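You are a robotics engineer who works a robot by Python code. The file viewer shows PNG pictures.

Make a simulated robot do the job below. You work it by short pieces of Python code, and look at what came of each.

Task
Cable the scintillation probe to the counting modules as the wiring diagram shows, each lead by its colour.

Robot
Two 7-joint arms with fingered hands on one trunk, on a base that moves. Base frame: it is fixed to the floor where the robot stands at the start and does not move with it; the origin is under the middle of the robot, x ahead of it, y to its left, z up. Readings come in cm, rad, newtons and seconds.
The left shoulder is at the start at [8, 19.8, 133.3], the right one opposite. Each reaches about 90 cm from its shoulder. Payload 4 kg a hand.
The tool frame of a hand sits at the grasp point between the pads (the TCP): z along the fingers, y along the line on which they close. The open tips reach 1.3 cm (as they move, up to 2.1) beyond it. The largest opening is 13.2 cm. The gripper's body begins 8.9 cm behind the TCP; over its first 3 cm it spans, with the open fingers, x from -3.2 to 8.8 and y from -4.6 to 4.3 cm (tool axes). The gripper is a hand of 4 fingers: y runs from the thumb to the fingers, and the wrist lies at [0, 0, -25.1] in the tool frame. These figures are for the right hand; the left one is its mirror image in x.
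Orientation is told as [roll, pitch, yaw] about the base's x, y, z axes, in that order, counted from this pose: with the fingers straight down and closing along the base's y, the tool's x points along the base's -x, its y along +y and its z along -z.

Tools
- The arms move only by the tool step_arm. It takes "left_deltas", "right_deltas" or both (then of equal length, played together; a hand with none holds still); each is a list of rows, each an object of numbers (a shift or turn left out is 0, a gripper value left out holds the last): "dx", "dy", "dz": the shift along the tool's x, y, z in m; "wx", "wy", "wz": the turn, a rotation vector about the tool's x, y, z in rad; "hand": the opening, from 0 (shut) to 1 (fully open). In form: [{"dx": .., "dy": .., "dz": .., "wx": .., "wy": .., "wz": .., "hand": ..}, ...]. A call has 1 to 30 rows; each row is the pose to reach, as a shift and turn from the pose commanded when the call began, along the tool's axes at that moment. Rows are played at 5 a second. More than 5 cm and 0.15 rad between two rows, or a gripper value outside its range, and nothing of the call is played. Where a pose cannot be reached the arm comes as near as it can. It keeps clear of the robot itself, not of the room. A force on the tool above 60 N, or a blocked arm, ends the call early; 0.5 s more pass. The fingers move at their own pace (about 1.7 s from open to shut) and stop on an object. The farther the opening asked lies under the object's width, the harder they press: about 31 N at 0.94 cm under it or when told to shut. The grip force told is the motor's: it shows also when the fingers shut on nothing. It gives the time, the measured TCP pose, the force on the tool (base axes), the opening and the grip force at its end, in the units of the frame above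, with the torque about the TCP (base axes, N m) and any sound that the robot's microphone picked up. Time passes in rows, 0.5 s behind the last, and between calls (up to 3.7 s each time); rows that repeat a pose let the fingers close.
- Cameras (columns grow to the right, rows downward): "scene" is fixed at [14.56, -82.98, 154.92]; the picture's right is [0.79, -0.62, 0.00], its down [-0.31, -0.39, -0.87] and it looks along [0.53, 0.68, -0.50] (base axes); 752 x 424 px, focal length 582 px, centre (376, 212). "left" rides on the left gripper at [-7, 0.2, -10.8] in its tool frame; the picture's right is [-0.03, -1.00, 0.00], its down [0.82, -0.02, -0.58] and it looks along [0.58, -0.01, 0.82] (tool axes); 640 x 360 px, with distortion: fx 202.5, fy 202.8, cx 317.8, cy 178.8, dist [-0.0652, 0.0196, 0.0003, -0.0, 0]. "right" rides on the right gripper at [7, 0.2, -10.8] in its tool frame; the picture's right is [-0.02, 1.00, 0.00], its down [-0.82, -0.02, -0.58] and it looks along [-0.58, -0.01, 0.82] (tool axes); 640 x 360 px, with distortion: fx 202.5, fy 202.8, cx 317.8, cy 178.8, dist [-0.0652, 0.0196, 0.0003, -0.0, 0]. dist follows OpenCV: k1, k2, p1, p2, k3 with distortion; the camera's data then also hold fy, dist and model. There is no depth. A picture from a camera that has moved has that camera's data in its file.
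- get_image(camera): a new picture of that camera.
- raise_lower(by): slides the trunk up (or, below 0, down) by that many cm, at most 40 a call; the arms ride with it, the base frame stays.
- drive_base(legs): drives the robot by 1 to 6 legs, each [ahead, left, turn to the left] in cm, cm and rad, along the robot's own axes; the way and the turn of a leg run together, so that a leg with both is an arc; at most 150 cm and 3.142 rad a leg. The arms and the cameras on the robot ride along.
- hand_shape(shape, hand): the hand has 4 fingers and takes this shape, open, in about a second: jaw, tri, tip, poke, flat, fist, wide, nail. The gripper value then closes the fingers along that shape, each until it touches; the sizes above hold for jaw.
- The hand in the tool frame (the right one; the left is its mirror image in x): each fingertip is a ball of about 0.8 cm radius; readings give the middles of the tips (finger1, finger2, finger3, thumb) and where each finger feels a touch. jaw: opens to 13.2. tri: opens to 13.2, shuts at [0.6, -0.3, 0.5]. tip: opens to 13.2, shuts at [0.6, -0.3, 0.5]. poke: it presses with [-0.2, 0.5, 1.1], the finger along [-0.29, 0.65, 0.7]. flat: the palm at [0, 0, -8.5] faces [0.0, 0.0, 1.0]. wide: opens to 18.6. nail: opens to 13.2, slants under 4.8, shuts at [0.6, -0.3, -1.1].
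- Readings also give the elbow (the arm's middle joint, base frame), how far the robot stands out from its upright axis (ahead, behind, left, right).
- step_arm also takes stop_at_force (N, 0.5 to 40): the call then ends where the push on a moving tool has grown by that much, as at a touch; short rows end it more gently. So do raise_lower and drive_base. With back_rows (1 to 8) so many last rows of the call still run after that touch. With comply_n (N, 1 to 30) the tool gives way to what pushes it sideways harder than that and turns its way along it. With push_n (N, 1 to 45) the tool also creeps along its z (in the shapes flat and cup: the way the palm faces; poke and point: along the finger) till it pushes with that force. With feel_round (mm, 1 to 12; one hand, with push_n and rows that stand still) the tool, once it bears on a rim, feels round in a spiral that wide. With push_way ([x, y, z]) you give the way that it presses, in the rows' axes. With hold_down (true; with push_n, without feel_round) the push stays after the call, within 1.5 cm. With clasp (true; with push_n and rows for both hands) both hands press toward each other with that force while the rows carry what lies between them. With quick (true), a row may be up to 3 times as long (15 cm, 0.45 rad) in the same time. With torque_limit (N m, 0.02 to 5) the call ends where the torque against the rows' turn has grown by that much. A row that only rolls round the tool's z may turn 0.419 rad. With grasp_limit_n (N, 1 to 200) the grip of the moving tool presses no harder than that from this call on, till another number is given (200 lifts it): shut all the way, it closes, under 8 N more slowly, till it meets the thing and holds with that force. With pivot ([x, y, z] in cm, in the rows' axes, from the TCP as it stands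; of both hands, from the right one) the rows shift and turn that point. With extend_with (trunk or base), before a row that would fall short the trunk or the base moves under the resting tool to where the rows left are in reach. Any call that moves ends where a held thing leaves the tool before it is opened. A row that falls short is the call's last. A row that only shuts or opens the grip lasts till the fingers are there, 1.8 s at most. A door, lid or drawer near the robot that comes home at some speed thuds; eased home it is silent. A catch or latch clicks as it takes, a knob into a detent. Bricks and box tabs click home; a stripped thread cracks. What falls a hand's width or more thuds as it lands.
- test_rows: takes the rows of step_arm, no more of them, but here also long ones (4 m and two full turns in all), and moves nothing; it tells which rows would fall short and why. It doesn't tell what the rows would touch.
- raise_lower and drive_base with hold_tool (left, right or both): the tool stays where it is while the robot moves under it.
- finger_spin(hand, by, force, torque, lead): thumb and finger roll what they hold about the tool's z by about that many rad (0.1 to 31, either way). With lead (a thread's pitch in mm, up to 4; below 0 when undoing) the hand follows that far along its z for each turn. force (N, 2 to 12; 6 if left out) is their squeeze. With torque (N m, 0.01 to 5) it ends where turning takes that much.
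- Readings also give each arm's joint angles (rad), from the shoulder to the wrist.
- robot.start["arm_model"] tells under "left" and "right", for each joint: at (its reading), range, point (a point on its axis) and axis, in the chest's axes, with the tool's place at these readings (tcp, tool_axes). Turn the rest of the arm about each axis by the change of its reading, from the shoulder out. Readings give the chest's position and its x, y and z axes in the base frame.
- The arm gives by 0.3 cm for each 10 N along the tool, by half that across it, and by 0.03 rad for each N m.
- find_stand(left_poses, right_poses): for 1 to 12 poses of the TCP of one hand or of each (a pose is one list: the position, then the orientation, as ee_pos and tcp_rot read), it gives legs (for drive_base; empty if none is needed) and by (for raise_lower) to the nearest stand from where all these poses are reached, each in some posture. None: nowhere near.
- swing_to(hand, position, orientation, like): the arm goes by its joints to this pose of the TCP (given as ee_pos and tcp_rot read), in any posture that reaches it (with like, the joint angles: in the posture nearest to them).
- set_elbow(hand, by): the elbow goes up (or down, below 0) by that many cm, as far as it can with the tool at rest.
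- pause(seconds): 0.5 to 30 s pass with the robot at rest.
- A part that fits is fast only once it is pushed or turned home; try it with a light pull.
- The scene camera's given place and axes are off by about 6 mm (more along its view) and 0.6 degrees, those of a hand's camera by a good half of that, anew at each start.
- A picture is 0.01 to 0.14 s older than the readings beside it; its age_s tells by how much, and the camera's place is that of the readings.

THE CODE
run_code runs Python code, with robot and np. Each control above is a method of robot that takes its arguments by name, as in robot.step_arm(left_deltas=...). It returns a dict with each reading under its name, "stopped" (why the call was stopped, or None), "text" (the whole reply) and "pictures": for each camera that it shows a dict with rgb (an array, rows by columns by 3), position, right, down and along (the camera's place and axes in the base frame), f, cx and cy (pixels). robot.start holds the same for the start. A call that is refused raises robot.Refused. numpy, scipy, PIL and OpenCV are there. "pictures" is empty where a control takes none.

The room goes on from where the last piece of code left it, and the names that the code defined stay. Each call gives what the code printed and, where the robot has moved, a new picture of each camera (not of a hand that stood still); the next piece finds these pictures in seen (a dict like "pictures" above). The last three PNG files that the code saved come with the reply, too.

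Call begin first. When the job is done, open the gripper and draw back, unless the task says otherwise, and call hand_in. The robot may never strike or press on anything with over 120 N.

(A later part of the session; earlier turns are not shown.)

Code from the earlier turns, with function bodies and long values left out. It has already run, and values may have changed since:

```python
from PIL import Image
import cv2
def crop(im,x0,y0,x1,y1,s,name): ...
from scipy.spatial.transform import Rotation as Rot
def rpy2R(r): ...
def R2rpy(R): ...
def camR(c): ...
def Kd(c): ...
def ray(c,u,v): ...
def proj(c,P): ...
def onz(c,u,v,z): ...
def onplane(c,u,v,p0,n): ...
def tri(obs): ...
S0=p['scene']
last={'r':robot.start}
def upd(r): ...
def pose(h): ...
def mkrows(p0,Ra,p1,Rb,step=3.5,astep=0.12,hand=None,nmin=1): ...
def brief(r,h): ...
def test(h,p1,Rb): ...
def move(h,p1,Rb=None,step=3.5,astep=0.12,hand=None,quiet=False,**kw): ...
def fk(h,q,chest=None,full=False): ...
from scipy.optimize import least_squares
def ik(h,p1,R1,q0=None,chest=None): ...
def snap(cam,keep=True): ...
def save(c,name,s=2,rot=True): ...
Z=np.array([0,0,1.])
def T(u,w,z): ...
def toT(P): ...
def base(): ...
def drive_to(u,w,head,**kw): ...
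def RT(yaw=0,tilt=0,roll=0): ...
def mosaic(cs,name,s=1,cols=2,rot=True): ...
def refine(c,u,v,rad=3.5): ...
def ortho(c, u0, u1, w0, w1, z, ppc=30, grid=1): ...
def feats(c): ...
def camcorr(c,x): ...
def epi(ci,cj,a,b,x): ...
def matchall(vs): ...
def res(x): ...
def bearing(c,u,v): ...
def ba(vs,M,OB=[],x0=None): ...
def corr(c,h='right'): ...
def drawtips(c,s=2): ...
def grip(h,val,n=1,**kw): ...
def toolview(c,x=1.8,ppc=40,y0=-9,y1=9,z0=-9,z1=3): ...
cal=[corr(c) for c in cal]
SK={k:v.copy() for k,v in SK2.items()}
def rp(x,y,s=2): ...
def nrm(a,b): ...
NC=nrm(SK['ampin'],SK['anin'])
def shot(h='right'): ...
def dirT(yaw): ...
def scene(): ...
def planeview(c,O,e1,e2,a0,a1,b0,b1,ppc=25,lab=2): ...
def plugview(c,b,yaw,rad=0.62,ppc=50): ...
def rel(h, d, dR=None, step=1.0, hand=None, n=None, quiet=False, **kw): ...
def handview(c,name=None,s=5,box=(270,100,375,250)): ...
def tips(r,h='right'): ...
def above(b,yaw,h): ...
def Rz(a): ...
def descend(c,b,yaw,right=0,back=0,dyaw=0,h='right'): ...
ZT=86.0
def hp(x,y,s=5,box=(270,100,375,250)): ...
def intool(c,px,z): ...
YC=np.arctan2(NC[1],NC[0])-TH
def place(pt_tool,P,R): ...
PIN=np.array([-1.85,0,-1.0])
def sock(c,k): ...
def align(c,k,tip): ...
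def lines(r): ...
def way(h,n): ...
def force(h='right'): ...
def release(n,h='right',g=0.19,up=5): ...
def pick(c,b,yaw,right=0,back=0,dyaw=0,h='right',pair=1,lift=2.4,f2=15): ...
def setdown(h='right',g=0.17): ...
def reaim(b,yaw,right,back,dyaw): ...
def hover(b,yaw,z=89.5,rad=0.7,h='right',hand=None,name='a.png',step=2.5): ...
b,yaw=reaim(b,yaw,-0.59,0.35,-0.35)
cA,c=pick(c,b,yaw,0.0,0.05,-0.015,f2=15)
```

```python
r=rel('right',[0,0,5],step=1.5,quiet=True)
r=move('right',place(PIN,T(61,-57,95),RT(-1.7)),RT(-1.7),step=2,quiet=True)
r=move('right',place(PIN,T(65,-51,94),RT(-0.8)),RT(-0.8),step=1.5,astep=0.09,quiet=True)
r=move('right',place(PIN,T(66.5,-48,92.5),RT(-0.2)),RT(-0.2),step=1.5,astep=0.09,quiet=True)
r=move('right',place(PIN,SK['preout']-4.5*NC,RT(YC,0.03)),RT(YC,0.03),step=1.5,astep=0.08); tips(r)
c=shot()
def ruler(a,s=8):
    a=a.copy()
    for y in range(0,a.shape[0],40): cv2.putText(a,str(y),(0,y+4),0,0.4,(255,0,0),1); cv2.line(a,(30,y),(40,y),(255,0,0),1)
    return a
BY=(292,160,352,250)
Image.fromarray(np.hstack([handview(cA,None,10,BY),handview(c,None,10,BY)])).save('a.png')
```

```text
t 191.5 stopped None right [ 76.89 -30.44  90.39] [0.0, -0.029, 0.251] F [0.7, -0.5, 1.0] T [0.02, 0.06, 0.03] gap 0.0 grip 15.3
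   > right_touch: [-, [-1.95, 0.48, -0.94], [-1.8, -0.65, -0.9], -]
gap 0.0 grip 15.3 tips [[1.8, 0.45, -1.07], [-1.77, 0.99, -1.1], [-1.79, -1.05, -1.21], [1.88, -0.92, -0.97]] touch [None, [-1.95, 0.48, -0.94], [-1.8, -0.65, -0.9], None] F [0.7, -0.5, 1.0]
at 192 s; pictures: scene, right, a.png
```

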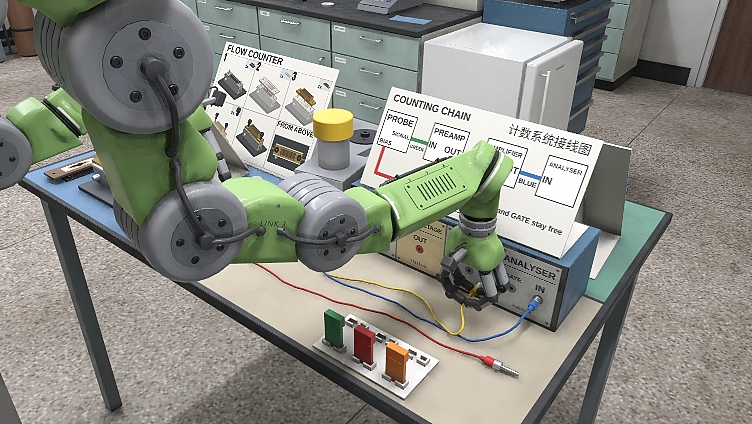

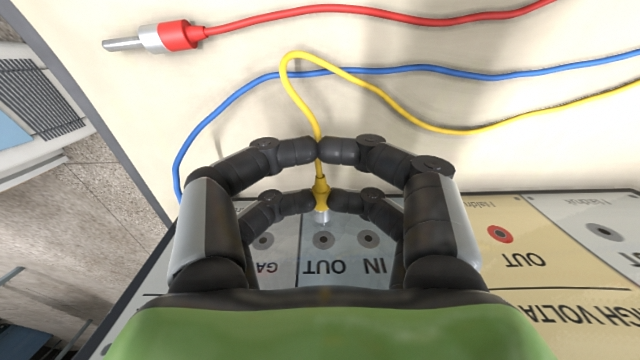

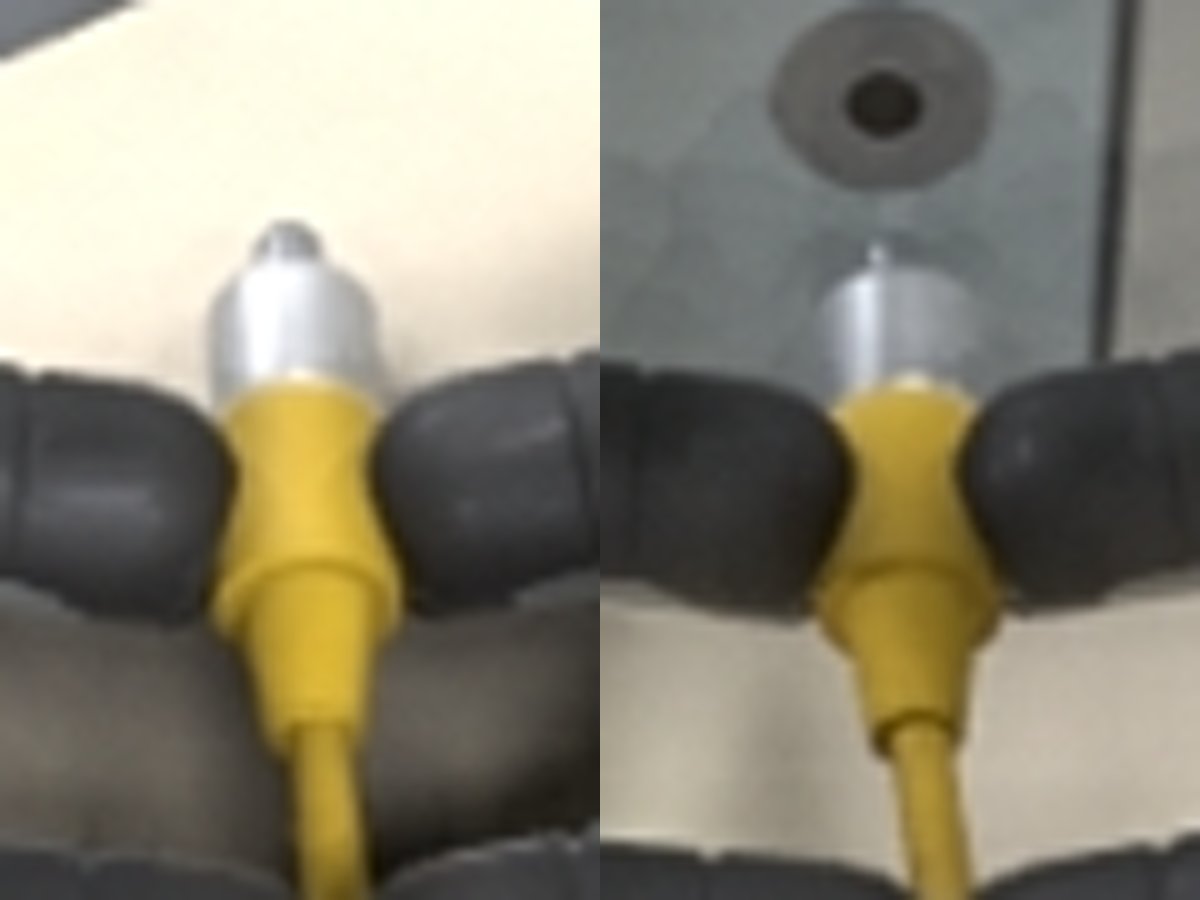

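```python
def inhand(cref,ref,c,cur,R=0.58,pin=0.85,z0=-1.0,box=BY,s=10,x0=-1.85):
    # ref, cur: (x,y) of facetop, boundary top, rear top, relief-end top in the zoomed views
    rad=[R,R,R,0.3]
    Pm=[intool(cref,hp(*q,s,box),z0-r_) for q,r_ in zip(ref,rad)]
    sx=np.array([p_[0] for p_ in Pm]); 
    def pts(x):
        ds,dl,y,yw=x; a=np.array([-np.cos(dl)*np.cos(yw),np.sin(yw),-np.sin(dl)]); up=np.array([np.sin(dl),0,-np.cos(dl)])
        O=np.array([x0,y,z0]); return [O+a*(x0-k+ds)+up*r_ for k,r_ in zip(sx,rad)],O+a*(x0-sx[0]+ds+pin),a
    def f(x):
        P,_,_=pts(x); return (proj(c,np.array(P)@c['Rt'].T+c['tcp'])-np.array([hp(*q,s,box) for q in cur])).ravel()
    so=least_squares(f,np.zeros(4)); _,tip,a=pts(so.x)
    print('ref x',sx,'slip %.2f pitch(up) %.3f y %.2f yaw(left) %.3f'%tuple(so.x),'tip',tip,'res',so.fun)
    return tip,so.x[1],so.x[3]
TIP,dl,yw=inhand(cA,[(290,258),(298,382),(308,560),(318,714)],c,[(292,268),(299,386),(309,562),(318,712)])
d,n=align(c,'preout',TIP)
```

```text
ref x [-3.66 -2.47 -0.95  0.01] slip -0.05 pitch(up) -0.033 y -0.02 yaw(left) 0.032 tip [-4.46  0.06 -0.91] res [ 0.02  0.06 -0.   -0.13 -0.05  0.17  0.04 -0.09]
socket [ 74.08 -47.24  91.22] vs map [ 0.   -0.04 -0.19] | tip->socket ahead 1.92 left 0.02 up -0.10 tcp diff [ 0.04  0.07 -0.11]
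at 192 s; pictures: none, as the robot has not moved
```

```python
BIAS=0.08
def approach(k,TIP,h='right',dyaw=0,dpitch=0,guard=3.5,travel=1.3):
    c=shot(h); d,n=align(c,k,TIP)
    l=np.cross(Z,n); dR=Rot.from_rotvec(Z*dyaw-l*dpitch).as_matrix()
    off=c['Rt']@TIP
    r=rel(h,d-0.7*n+BIAS*Z+off-dR@off,dR,step=0.7,quiet=True)
    c=shot(h); d,n=align(c,k,TIP); c0=c
    r=rel(h,d-0.4*n+BIAS*Z,step=0.3,quiet=True)
    r=rel(h,travel*n,step=0.1,stop_at_force=guard,quiet=True); lines(r); tips(r,h)
    c=shot(h); t=c['tcp']+c['Rt']@TIP; print('tip rel socket',toT(t-SK[k]),'depth %.2f'%((t-SK[k])@n))
    Image.fromarray(np.hstack([handview(c0,None,8,(282,160,362,260)),handview(c,None,8,(282,160,362,260))])).save('a.png')
    return n,c
r=grip('right',0.0,2,grasp_limit_n=22); tips(r)
n,c=approach('preout',TIP,dyaw=-0.025,dpitch=0.005)
```

```text
gap 0.02 grip 21.9 tips [[1.8, 0.45, -1.07], [-1.74, 0.97, -1.24], [-1.79, -1.05, -1.21], [1.88, -0.92, -0.97]] touch [None, [-1.96, 0.44, -0.9], [-1.78, -0.56, -0.96], None] F [-1.1, -1.0, -0.2]
socket [ 74.08 -47.2   91.34] vs map [-0.    0.   -0.07] | tip->socket ahead 1.93 left 0.02 up -0.12 tcp diff [ 0.07  0.11 -0.02]
socket [ 74.08 -47.19  91.37] vs map [-0.    0.02 -0.04] | tip->socket ahead 0.69 left -0.00 up -0.00 tcp diff [-0.05  0.18  0.11]
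  >> stopped in row 6 (right hand): the force on the tool changed by as much as was asked; the commanded pose now lies on the row's line, as far along as the tool got
gap 0.02 grip 21.6 tips [[1.8, 0.45, -1.07], [-1.74, 0.97, -1.24], [-1.79, -1.05, -1.21], [1.92, -0.83, -0.98]] touch [None, [-1.73, 0.53, -0.89], [-1.9, -0.6, -0.86], None] F [-1.3, -2.2, 0.1]
tip rel socket [-0.13  0.08  0.01] depth -0.13
at 199 s; pictures: scene, right, a.png
```

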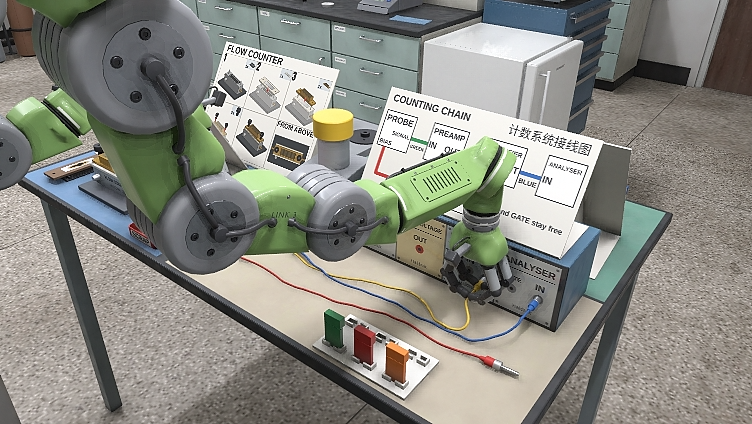

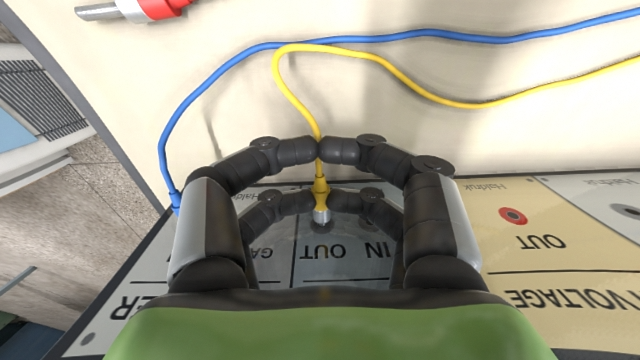

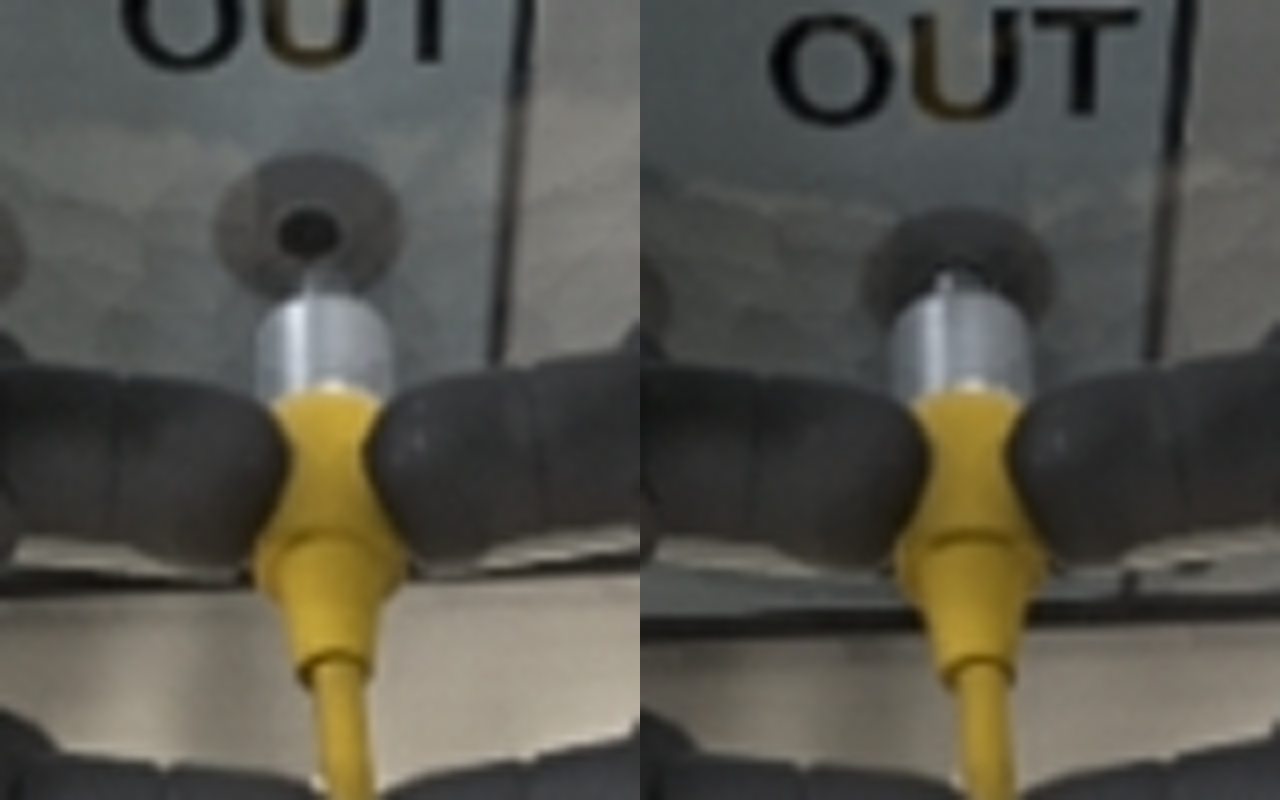

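```python
def home(k,n,h='right',F=15,rows=12):
    c0=shot(h)
    r=upd(robot.step_arm(**{h+'_deltas':[{}]*rows},push_n=F,push_way=way(h,n))); lines(r); tips(r,h)
    c=shot(h); t=c['tcp']+c['Rt']@TIP; print('tip rel socket',toT(t-SK[k]),'depth %.2f'%((t-SK[k])@n))
    Image.fromarray(np.hstack([handview(c0,None,8,(282,160,362,260)),handview(c,None,8,(282,160,362,260))])).save('b.png')
    return 'snap' in r['text']
ok=home('preout',n); print(ok)
```

```text
gap 0.02 grip 22.3 tips [[1.8, 0.45, -1.07], [-1.74, 0.97, -1.24], [-1.79, -1.05, -1.21], [1.92, -0.83, -0.98]] touch [None, [-1.81, 0.48, -0.93], [-1.78, -0.52, -0.85], None] F [-14.3, -2.8, 1.8]
tip rel socket [ 0.28  0.2  -0.06] depth 0.29
False
at 202 s; pictures: scene, right, b.png
```

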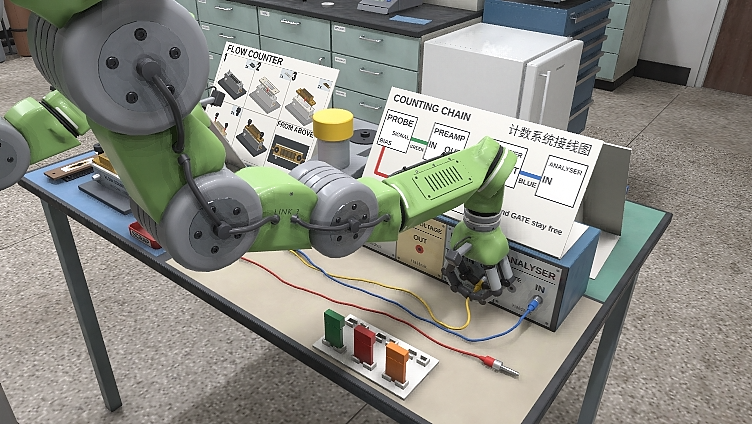

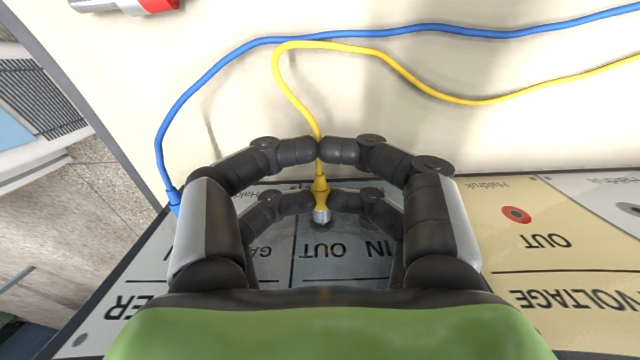

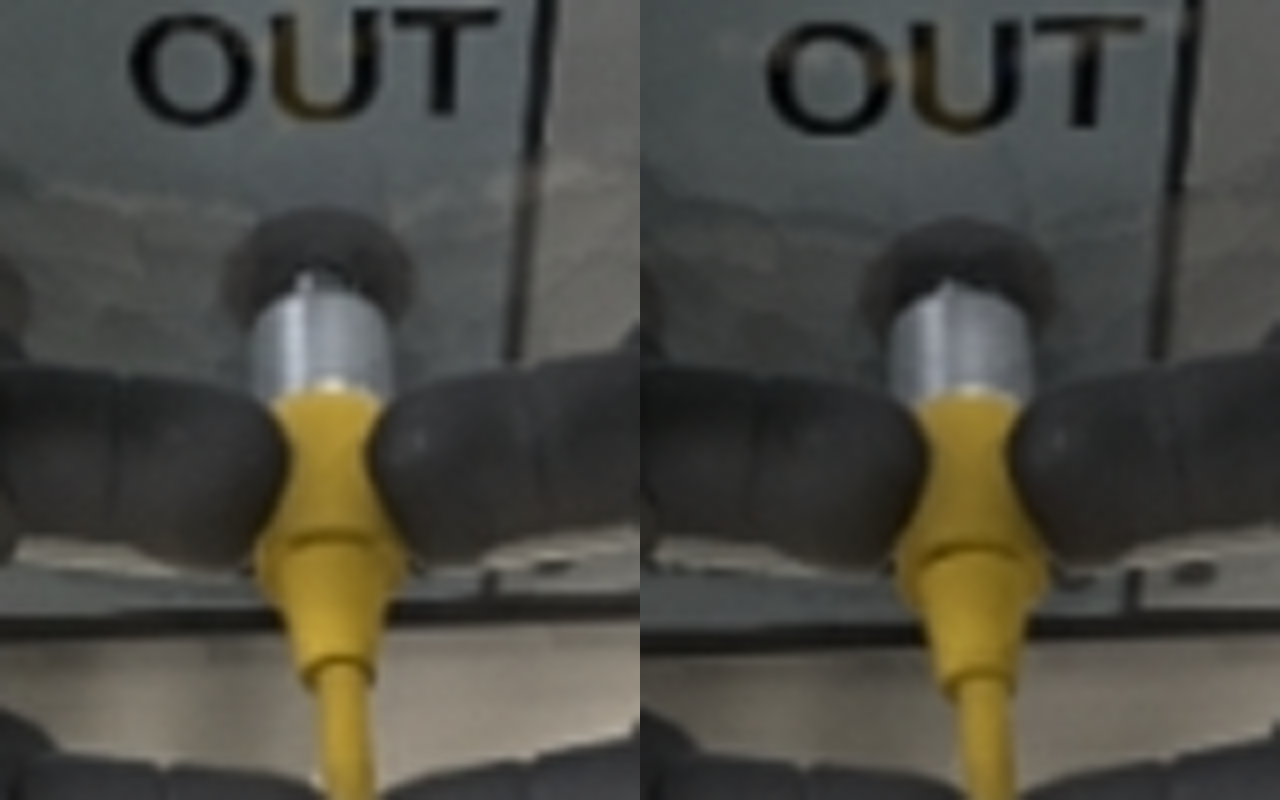

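```python
r=rel('right',-0.45*n,quiet=True); print(toT(force()))
r=rel('right',0.2*Z,quiet=True); print(toT(force()))
ok=home('preout',n); print(ok)
```

```text
[-7.39 -0.39  2.3 ]
[-4.95 -0.05 -1.1 ]
  >> heard: snap
gap 0.02 grip 22.4 tips [[1.8, 0.45, -1.07], [-1.74, 0.97, -1.24], [-1.79, -1.05, -1.21], [1.92, -0.83, -0.98]] touch [None, [-1.89, 0.42, -0.9], [-1.84, -0.63, -0.91], None] F [-14.1, -4.4, 1.2]
tip rel socket [ 0.75  0.19 -0.03] depth 0.75
True
at 207 s; pictures: scene, right, b.png
```

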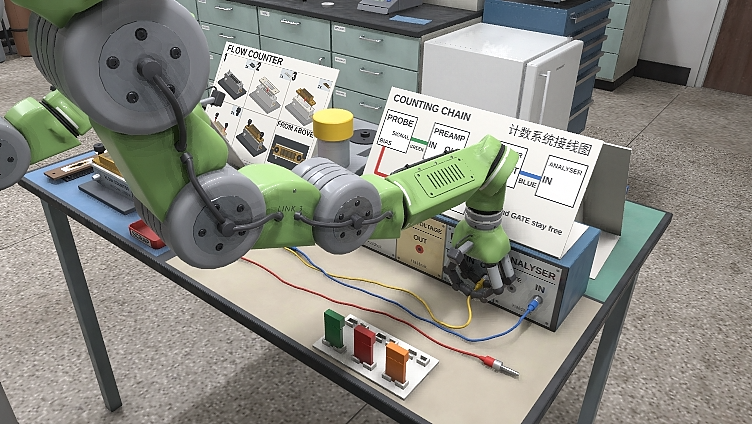

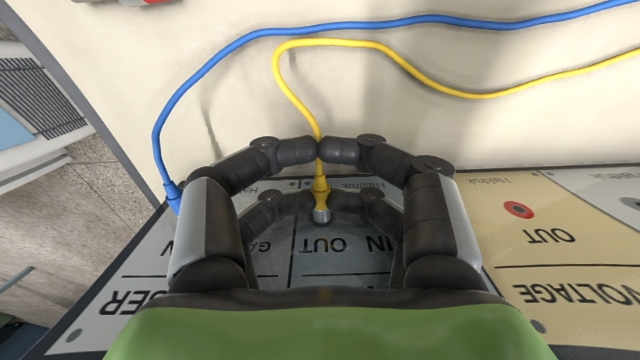

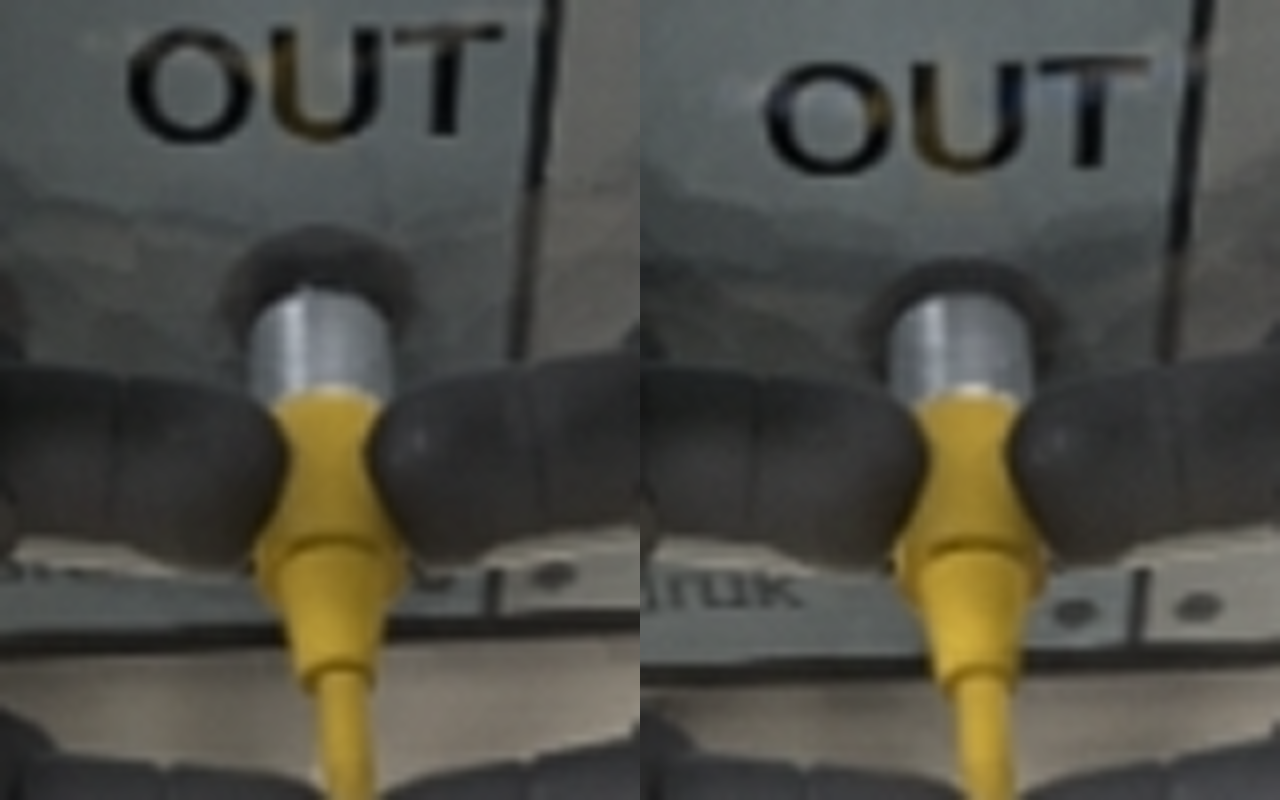

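```python
ok=home('preout',n,F=18,rows=8)
```

```text
gap 0.02 grip 22.0 tips [[1.8, 0.45, -1.07], [-1.74, 0.97, -1.24], [-1.79, -1.05, -1.21], [1.92, -0.83, -0.98]] touch [None, [-1.86, 0.49, -0.91], [-1.85, -0.53, -0.85], None] F [-17.3, -4.7, 2.9]
tip rel socket [ 0.78  0.19 -0.02] depth 0.78
at 208 s; pictures: scene, b.png
```

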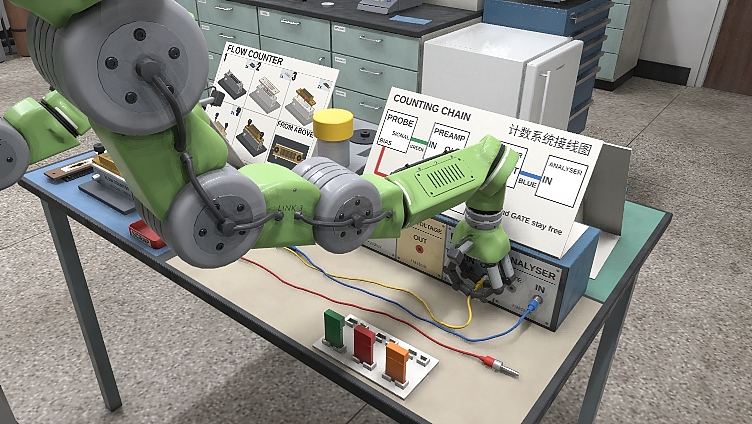

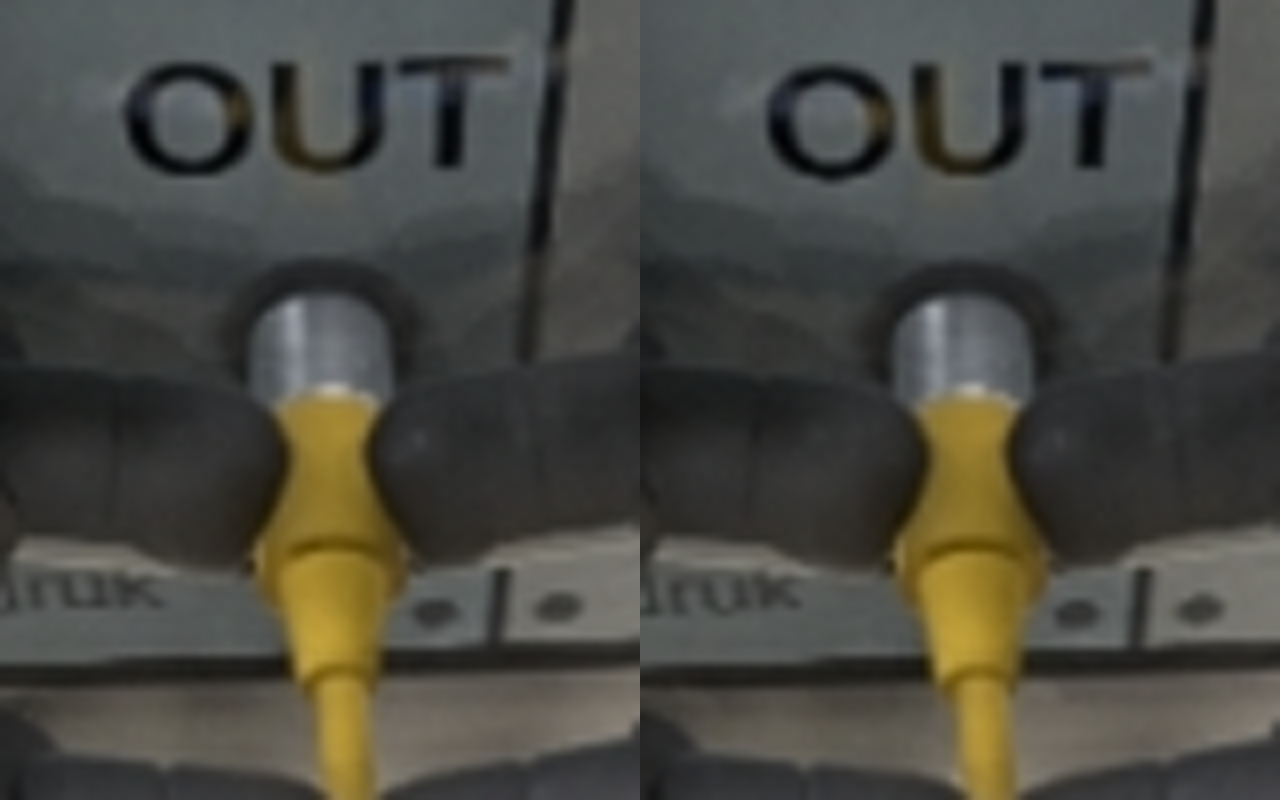

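```python
print('torque',toT(last['r']['right_wrist_torque']))
def relax(n,target=0.0,h='right',lat=True):
    for i in range(6):
        F=force(h); e=F@n-target; Fl=F-(F@n)*n
        print('  F',toT(F))
        if abs(e)<1.0: break
        d=np.clip(e/28,-0.4,0.4)*n+(np.clip(Fl/45,-0.08,0.08) if lat else 0)
        r=rel(h,d,quiet=True); lines(r)
relax(n,0); c0=shot(); relax(n,3.0); c=shot()
Image.fromarray(np.hstack([handview(c0,None,8,(282,160,362,260)),handview(c,None,8,(282,160,362,260))])).save('b.png')
relax(n,-2.0)
```

```text
torque [-0.01 -0.2  -0.02]
  F [-16.99  -0.97   2.4 ]
  F [-9.33 -0.75  1.5 ]
  F [-4.05  2.   -1.7 ]
  F [-1.27  0.71 -2.2 ]
  F [ 0.22 -0.36 -0.6 ]
  F [ 0.53  0.08 -0.2 ]
  F [ 2.99 -0.41 -0.9 ]
  F [ 2.97 -0.92 -1.2 ]
  F [-2.38 -0.05 -0.3 ]
at 217 s; pictures: scene, b.png
```

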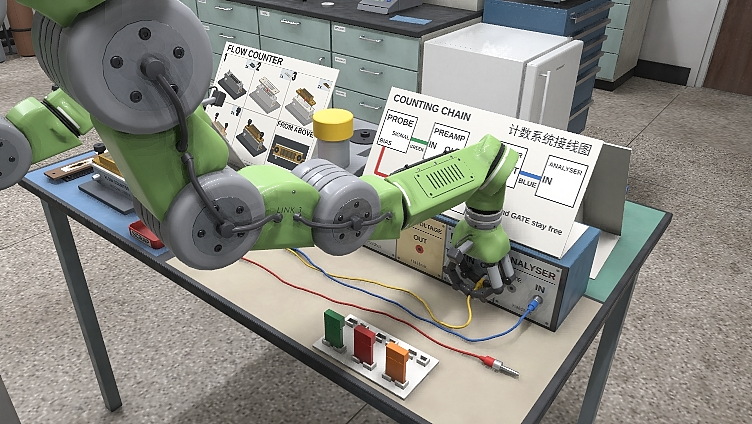

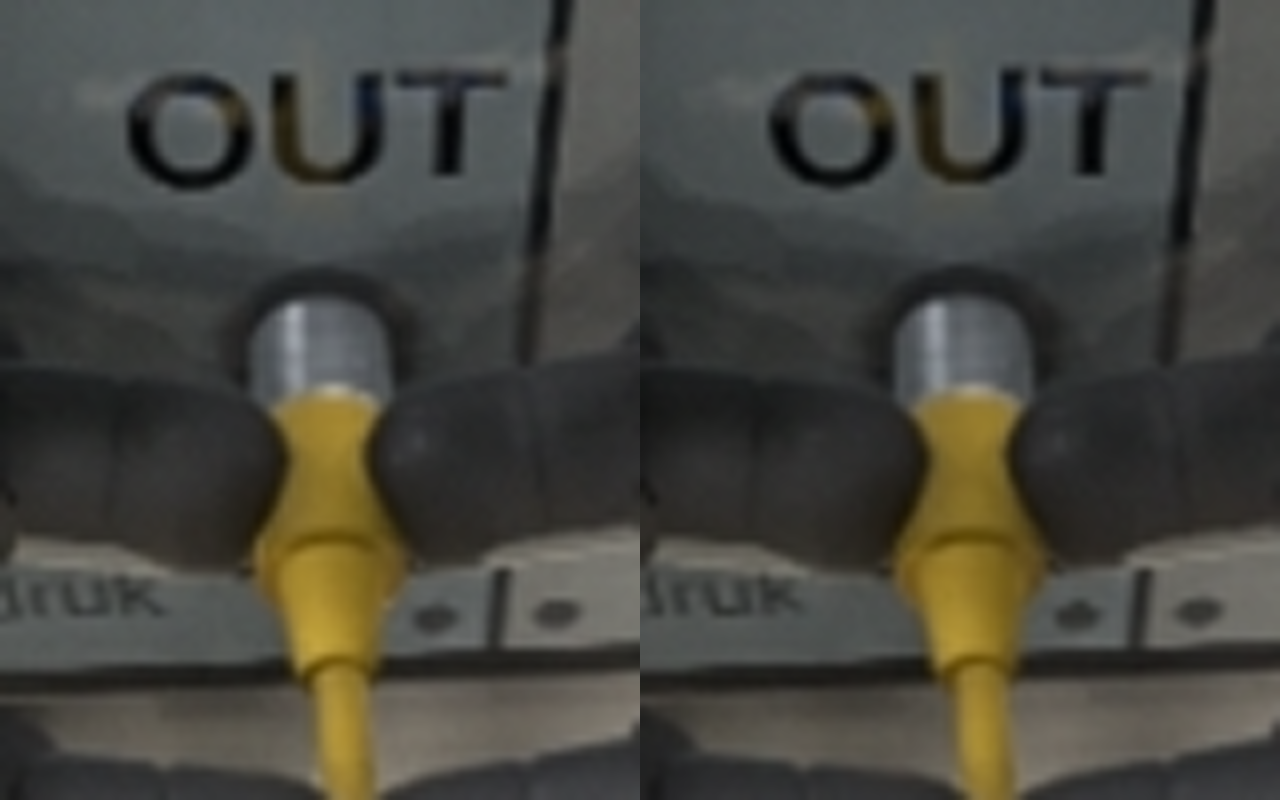

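```python
release(n)
r=move('right',T(62,-35,102),RT(0.3,0),hand=0.36)
r=move('right',T(58,-20,104),RT(0.3,0))
c=shot()
Image.fromarray(ortho(c,46,76,-45,15,ZT+0.7,22,2)).save('b.png')
```

```text
gap 2.66 grip 0.1 tips [[1.81, 2.1, -1.13], [-1.85, 2.01, -1.05], [-1.81, -2.09, -1.14], [1.94, -2.09, -1.1]] touch None F [-0.8, -0.3, 0.9]
t 220.5 stopped None right [ 77.16 -30.13  95.82] [-0.002, -0.038, 0.226] F [0.5, 0.9, 0.0] T [-0.02, 0.01, 0.03] gap 2.66 grip 0.2
   table frame [ 68.02 -47.27  95.82] F [0.7  0.76 0.  ]
t 222.0 stopped None right [ 68.51 -19.47 102.  ] [0.001, 0.0, 0.532] F [0.2, 0.7, -0.1] T [0.01, -0.01, 0.0] gap 4.84 grip 0.1
t 223.9 stopped None right [ 61.01  -5.99 104.03] [0.001, 0.004, 0.54] F [-0.3, 0.0, 0.2] T [0.0, 0.0, 0.0] gap 4.84 grip 0.1
at 224 s; pictures: scene, right, a.png, b.png
```

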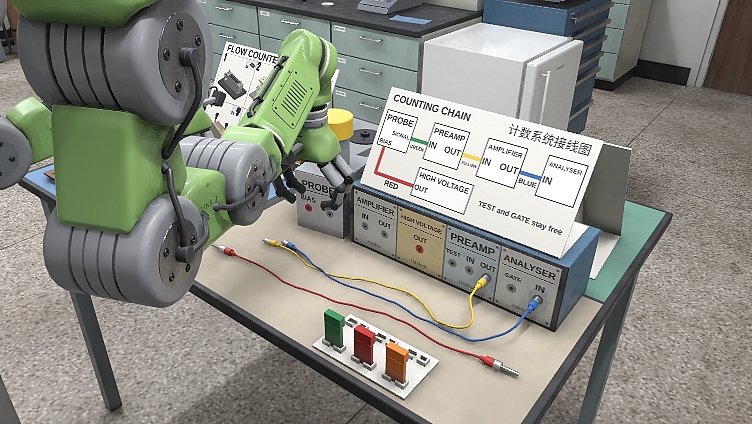

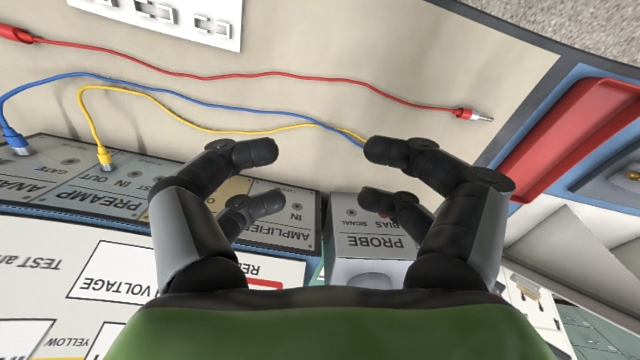

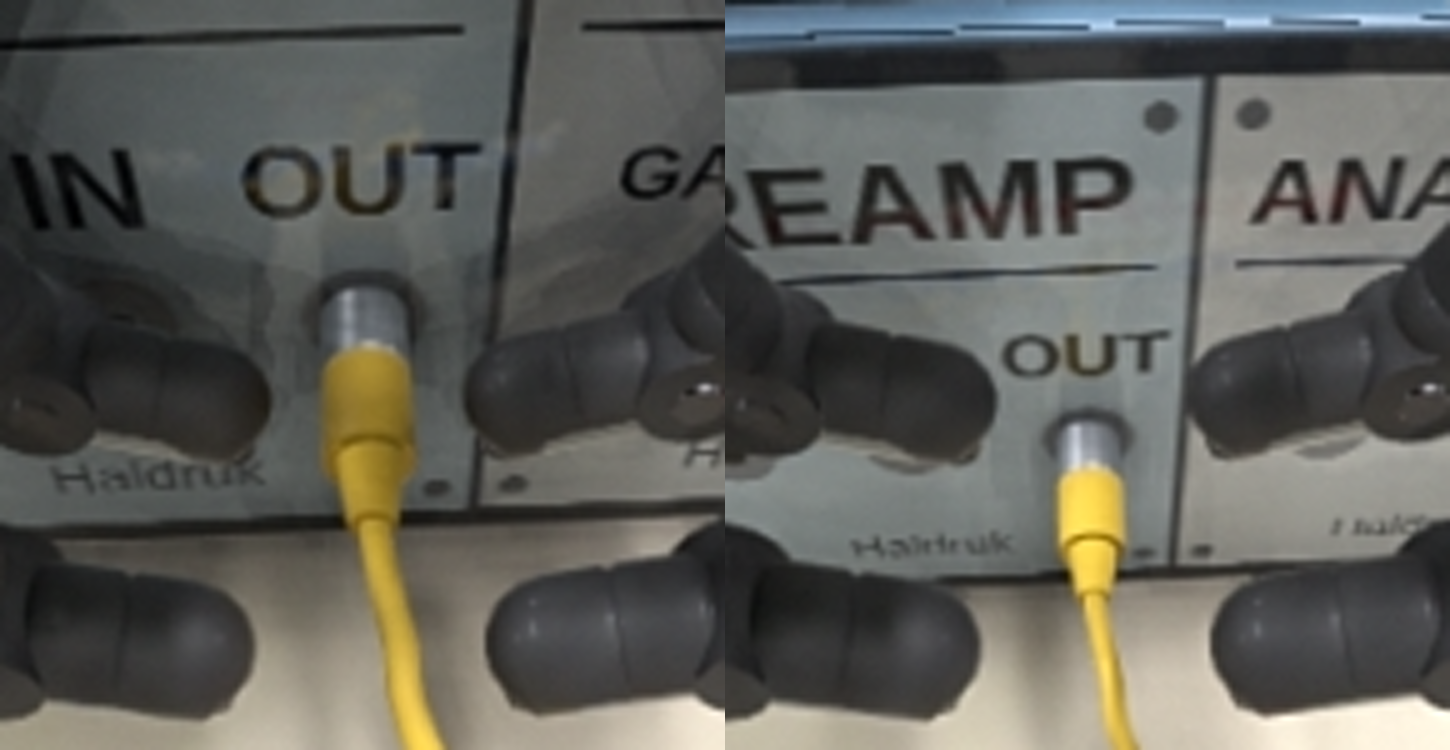

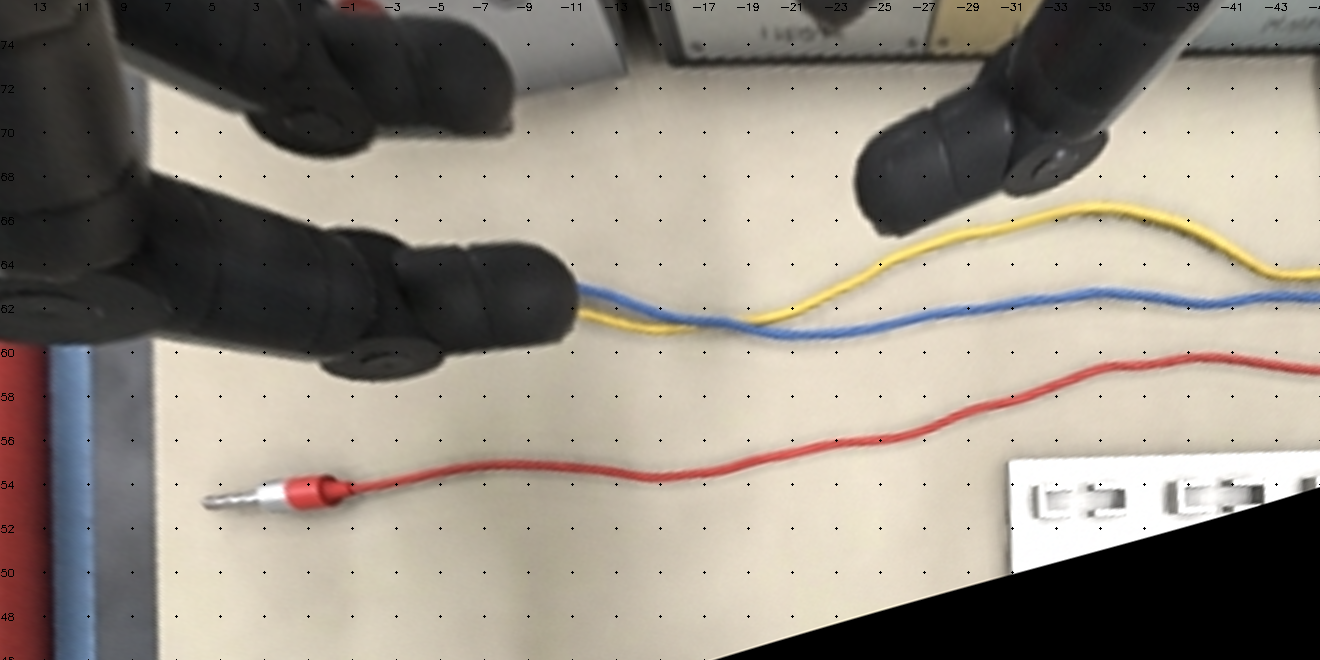

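```python
print('left card foot',toT(onz(S0,249,170,ZT)),toT(onz(cal[0],*rp(232,425),ZT)))
print(toT(pose('left')[0]), last['r']['left_joint angles'])
for P,y,t in [((46,20,105),0.5,0),((40,30,105),0.9,0),((30,36,103),1.2,0),((46,20,105),0,0),((40,30,105),0,0),((35,34,103),0,0)]:
    print(P,y,test('left',T(*P),RT(y,t)).split('\n')[0][:200])
```

```text
left card foot [84.36 30.66 86.  ] [81.31 26.66 86.  ]
[ 46.21  -1.76 107.75] [-0.126, -1.023, 1.681, 1.407, 1.827, 2.88, -2.758]
(46, 20, 105) 0.5 left hand would fall short: row 1, 2, 3 (row 1: the arm would meet the robot's body; short by 1.1 cm and 0.017 rad; another posture of the arm reaches the last pose; with extend_with the robot looks f
(40, 30, 105) 0.9 left hand would fall short: row 2, 3, 4, 5 (row 2: the arm would meet the robot's body; short by 6.8 cm and 0.192 rad; another posture of the arm reaches the last pose; with extend_with the robot look
(30, 36, 103) 1.2 left hand would fall short: row 1, 2, 3, 4, 5, 6 (row 1: the arm would meet the robot's body; short by 0.4 cm and 0.017 rad; another posture of the arm reaches the last pose; with extend_with the robo
(46, 20, 105) 0 left hand would fall short: row 1, 2, 3 (row 1: the arm would meet the robot's body; short by 1.1 cm and 0.0 rad; another posture of the arm reaches the last pose; with extend_with the robot looks for
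(40, 30, 105) 0 left hand would fall short: row 2, 3, 4, 5 (row 2: the arm would meet the robot's body; short by 6.8 cm and 0.0 rad; another posture of the arm reaches the last pose; with extend_with the robot looks 
(35, 34, 103) 0 left hand would fall short: row 1, 2, 3, 4, 5 (row 1: the arm would meet the robot's body; short by 1.3 cm and 0.0 rad; another posture of the arm reaches the last pose; with extend_with the robot loo
at 224 s; pictures: scene
```

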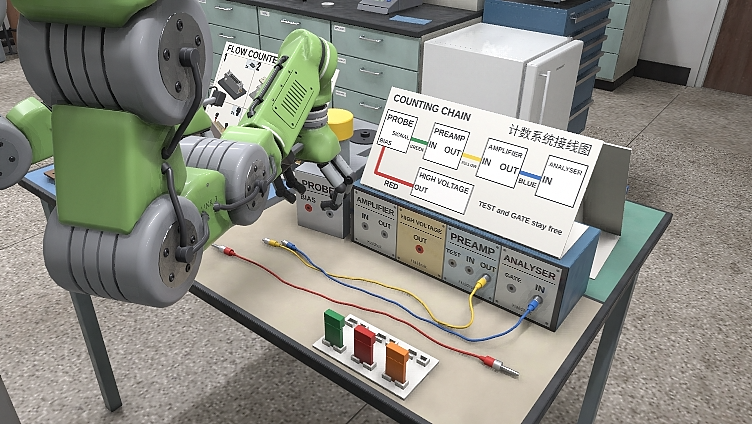

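```python
def path_rows(h,poses,step=3.0,astep=0.12):
    p0,Ra=pose(h); rows=[]; pp,Rp=p0,Ra
    for P,R in poses:
        w=Rot.from_matrix(Rp.T@R).as_rotvec(); n=max(1,int(np.ceil(max(np.linalg.norm(P-pp)/step,np.linalg.norm(w)/astep))))
        for i in range(1,n+1):
            s=i/n; q=pp+(P-pp)*s; Q=Rp@Rot.from_rotvec(w*s).as_matrix()
            d=Ra.T@(q-p0)/100; v=Rot.from_matrix(Ra.T@Q).as_rotvec()
            rows.append({k:float(x) for k,x in zip(['dx','dy','dz','wx','wy','wz'],np.r_[d,v])})
        pp,Rp=P,R
    return rows
sh=np.array([19.07,1.5])
for rad,z in [(34,103),(37,103),(36,106)]:
    ps=[(T(sh[0]+rad*np.cos(a),sh[1]+rad*np.sin(a),z),RT(a)) for a in [-0.05,0.3,0.6,0.9,1.2]]
    rows=path_rows('left',ps); print(rad,z,len(rows),robot.test_rows(left_deltas=rows)['text'].split('\n')[0][:220])
```

```text
34 103 19 every row is in reach
37 103 21 every row is in reach
36 106 21 every row is in reach
at 224 s; pictures: scene
```

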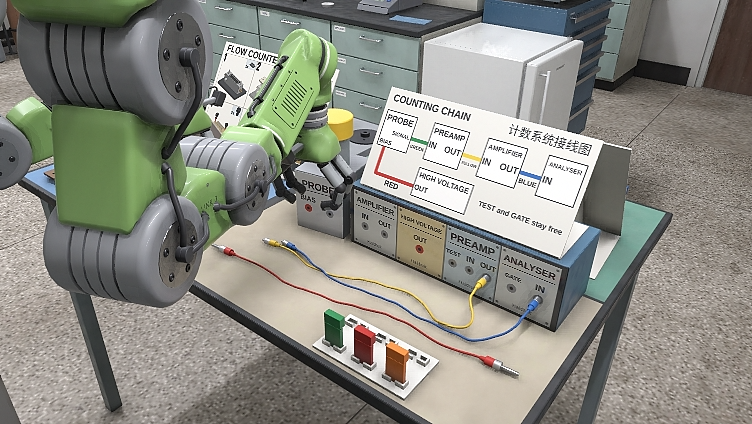

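```python
r=move('right',T(58,-28,103),RT(0.3,0),quiet=True)
ps=[(T(sh[0]+34*np.cos(a),sh[1]+34*np.sin(a),104),RT(a)) for a in [-0.05,0.3,0.6,0.9,1.2]]
r=upd(robot.step_arm(left_deltas=path_rows('left',ps))); brief(r,'left'); print(r['stands out'])
r=drive_to(11,-5,0)
print(toT(pose('left')[0]),toT(pose('right')[0]))
r=move('right',T(60,-7,98),RT(1.3,0))
c=shot()
Image.fromarray(ortho(c,48,74,-20,12,ZT+0.7,36,1)).save('b.png')
```

```text
t 229.4 stopped None left [ 22.92  39.63 104.02] [-0.004, 0.003, 1.435] F [-0.4, 0.3, 0.2] T [-0.01, -0.03, 0.01] gap 13.17 grip 0.0
[52.5, 27.5, 60.6, 27.9]
base [10.86 -4.56] head 0.001 stopped None t 231.3
[ 31.27  46.85 103.78] [ 57.66 -14.22 103.06]
t 233.5 stopped None right [60.06  6.9  97.91] [-0.004, 0.0, 1.537] F [0.8, -0.7, -0.1] T [0.02, 0.02, 0.01] gap 4.84 grip 0.0
at 234 s; pictures: scene, right, left, b.png
```

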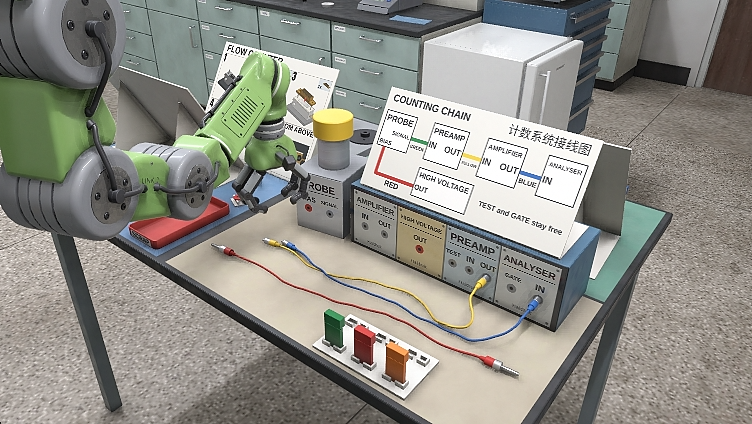

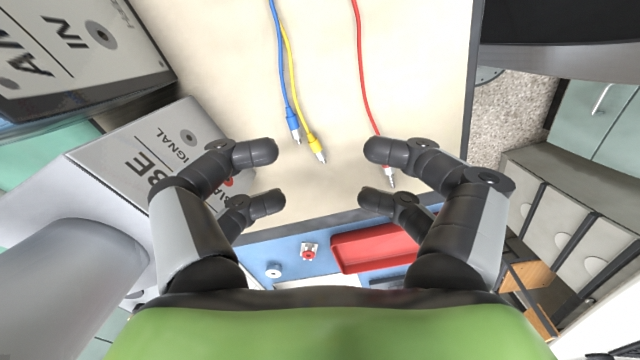

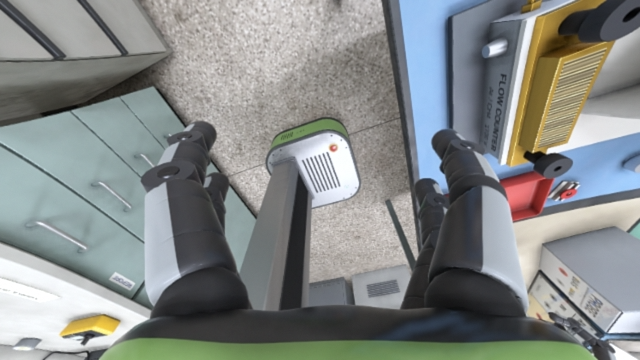

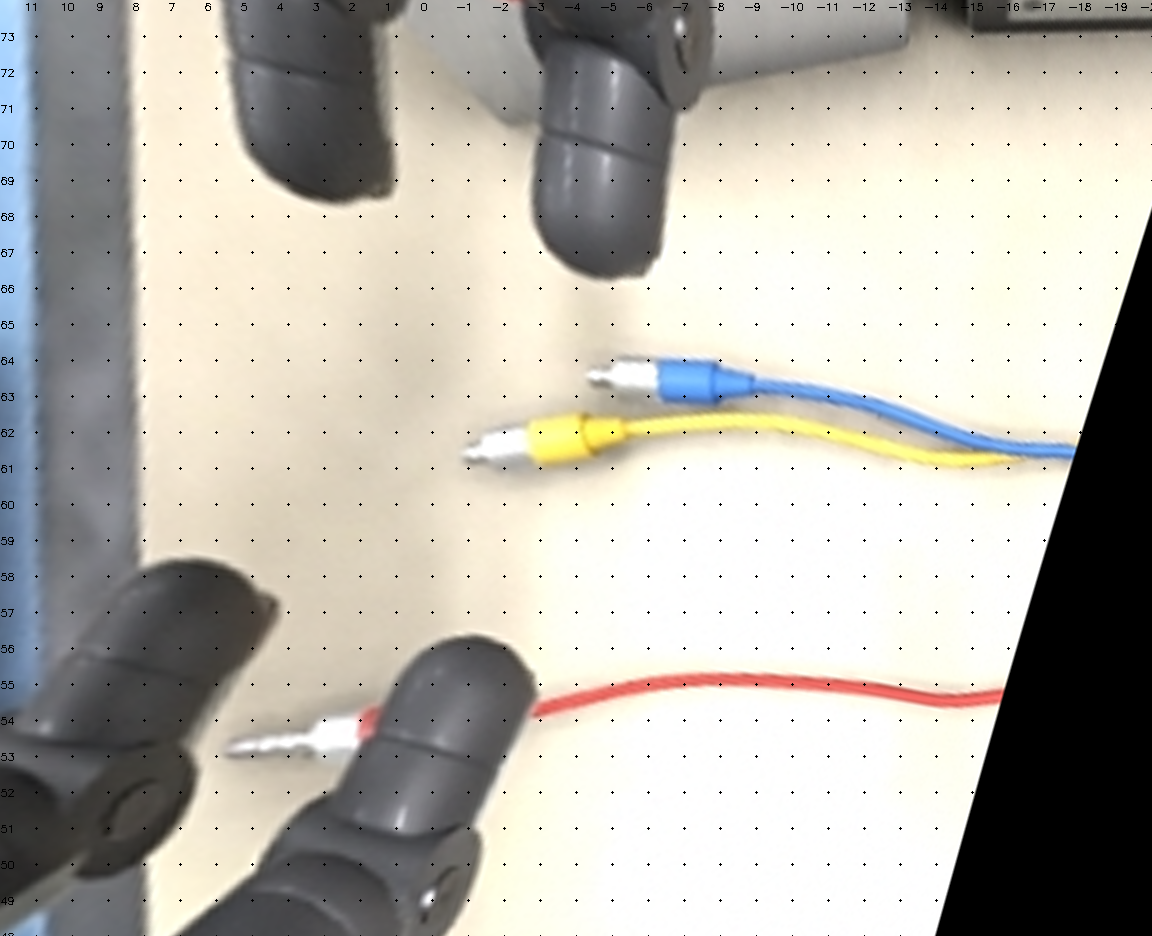

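```python
b=(61.7,-2.8);yaw=1.72
r=move('right',T(b[0],b[1],95)+1.8*dirT(yaw),RT(yaw,0),hand=0.16)
r=move('right',T(b[0],b[1],89.5)+1.8*dirT(yaw),RT(yaw,0))
c=shot()
Image.fromarray(plugview(c,b,yaw,0.7)).save('a.png'); print(r['right_joint angles'])
```

```text
t 234.8 stopped None right [60.03 13.45 94.8 ] [0.004, -0.001, 1.958] F [0.6, -0.4, 0.4] T [-0.01, -0.05, -0.02] gap 1.91 grip 0.0
t 235.7 stopped None right [59.9  13.12 89.72] [0.002, -0.004, 1.952] F [-0.5, -0.3, -0.1] T [0.0, -0.05, 0.01] gap 2.0 grip 0.1
[-0.496, 0.168, 0.656, 0.819, 0.674, -2.014, -2.124]
at 236 s; pictures: scene, right, a.png
```

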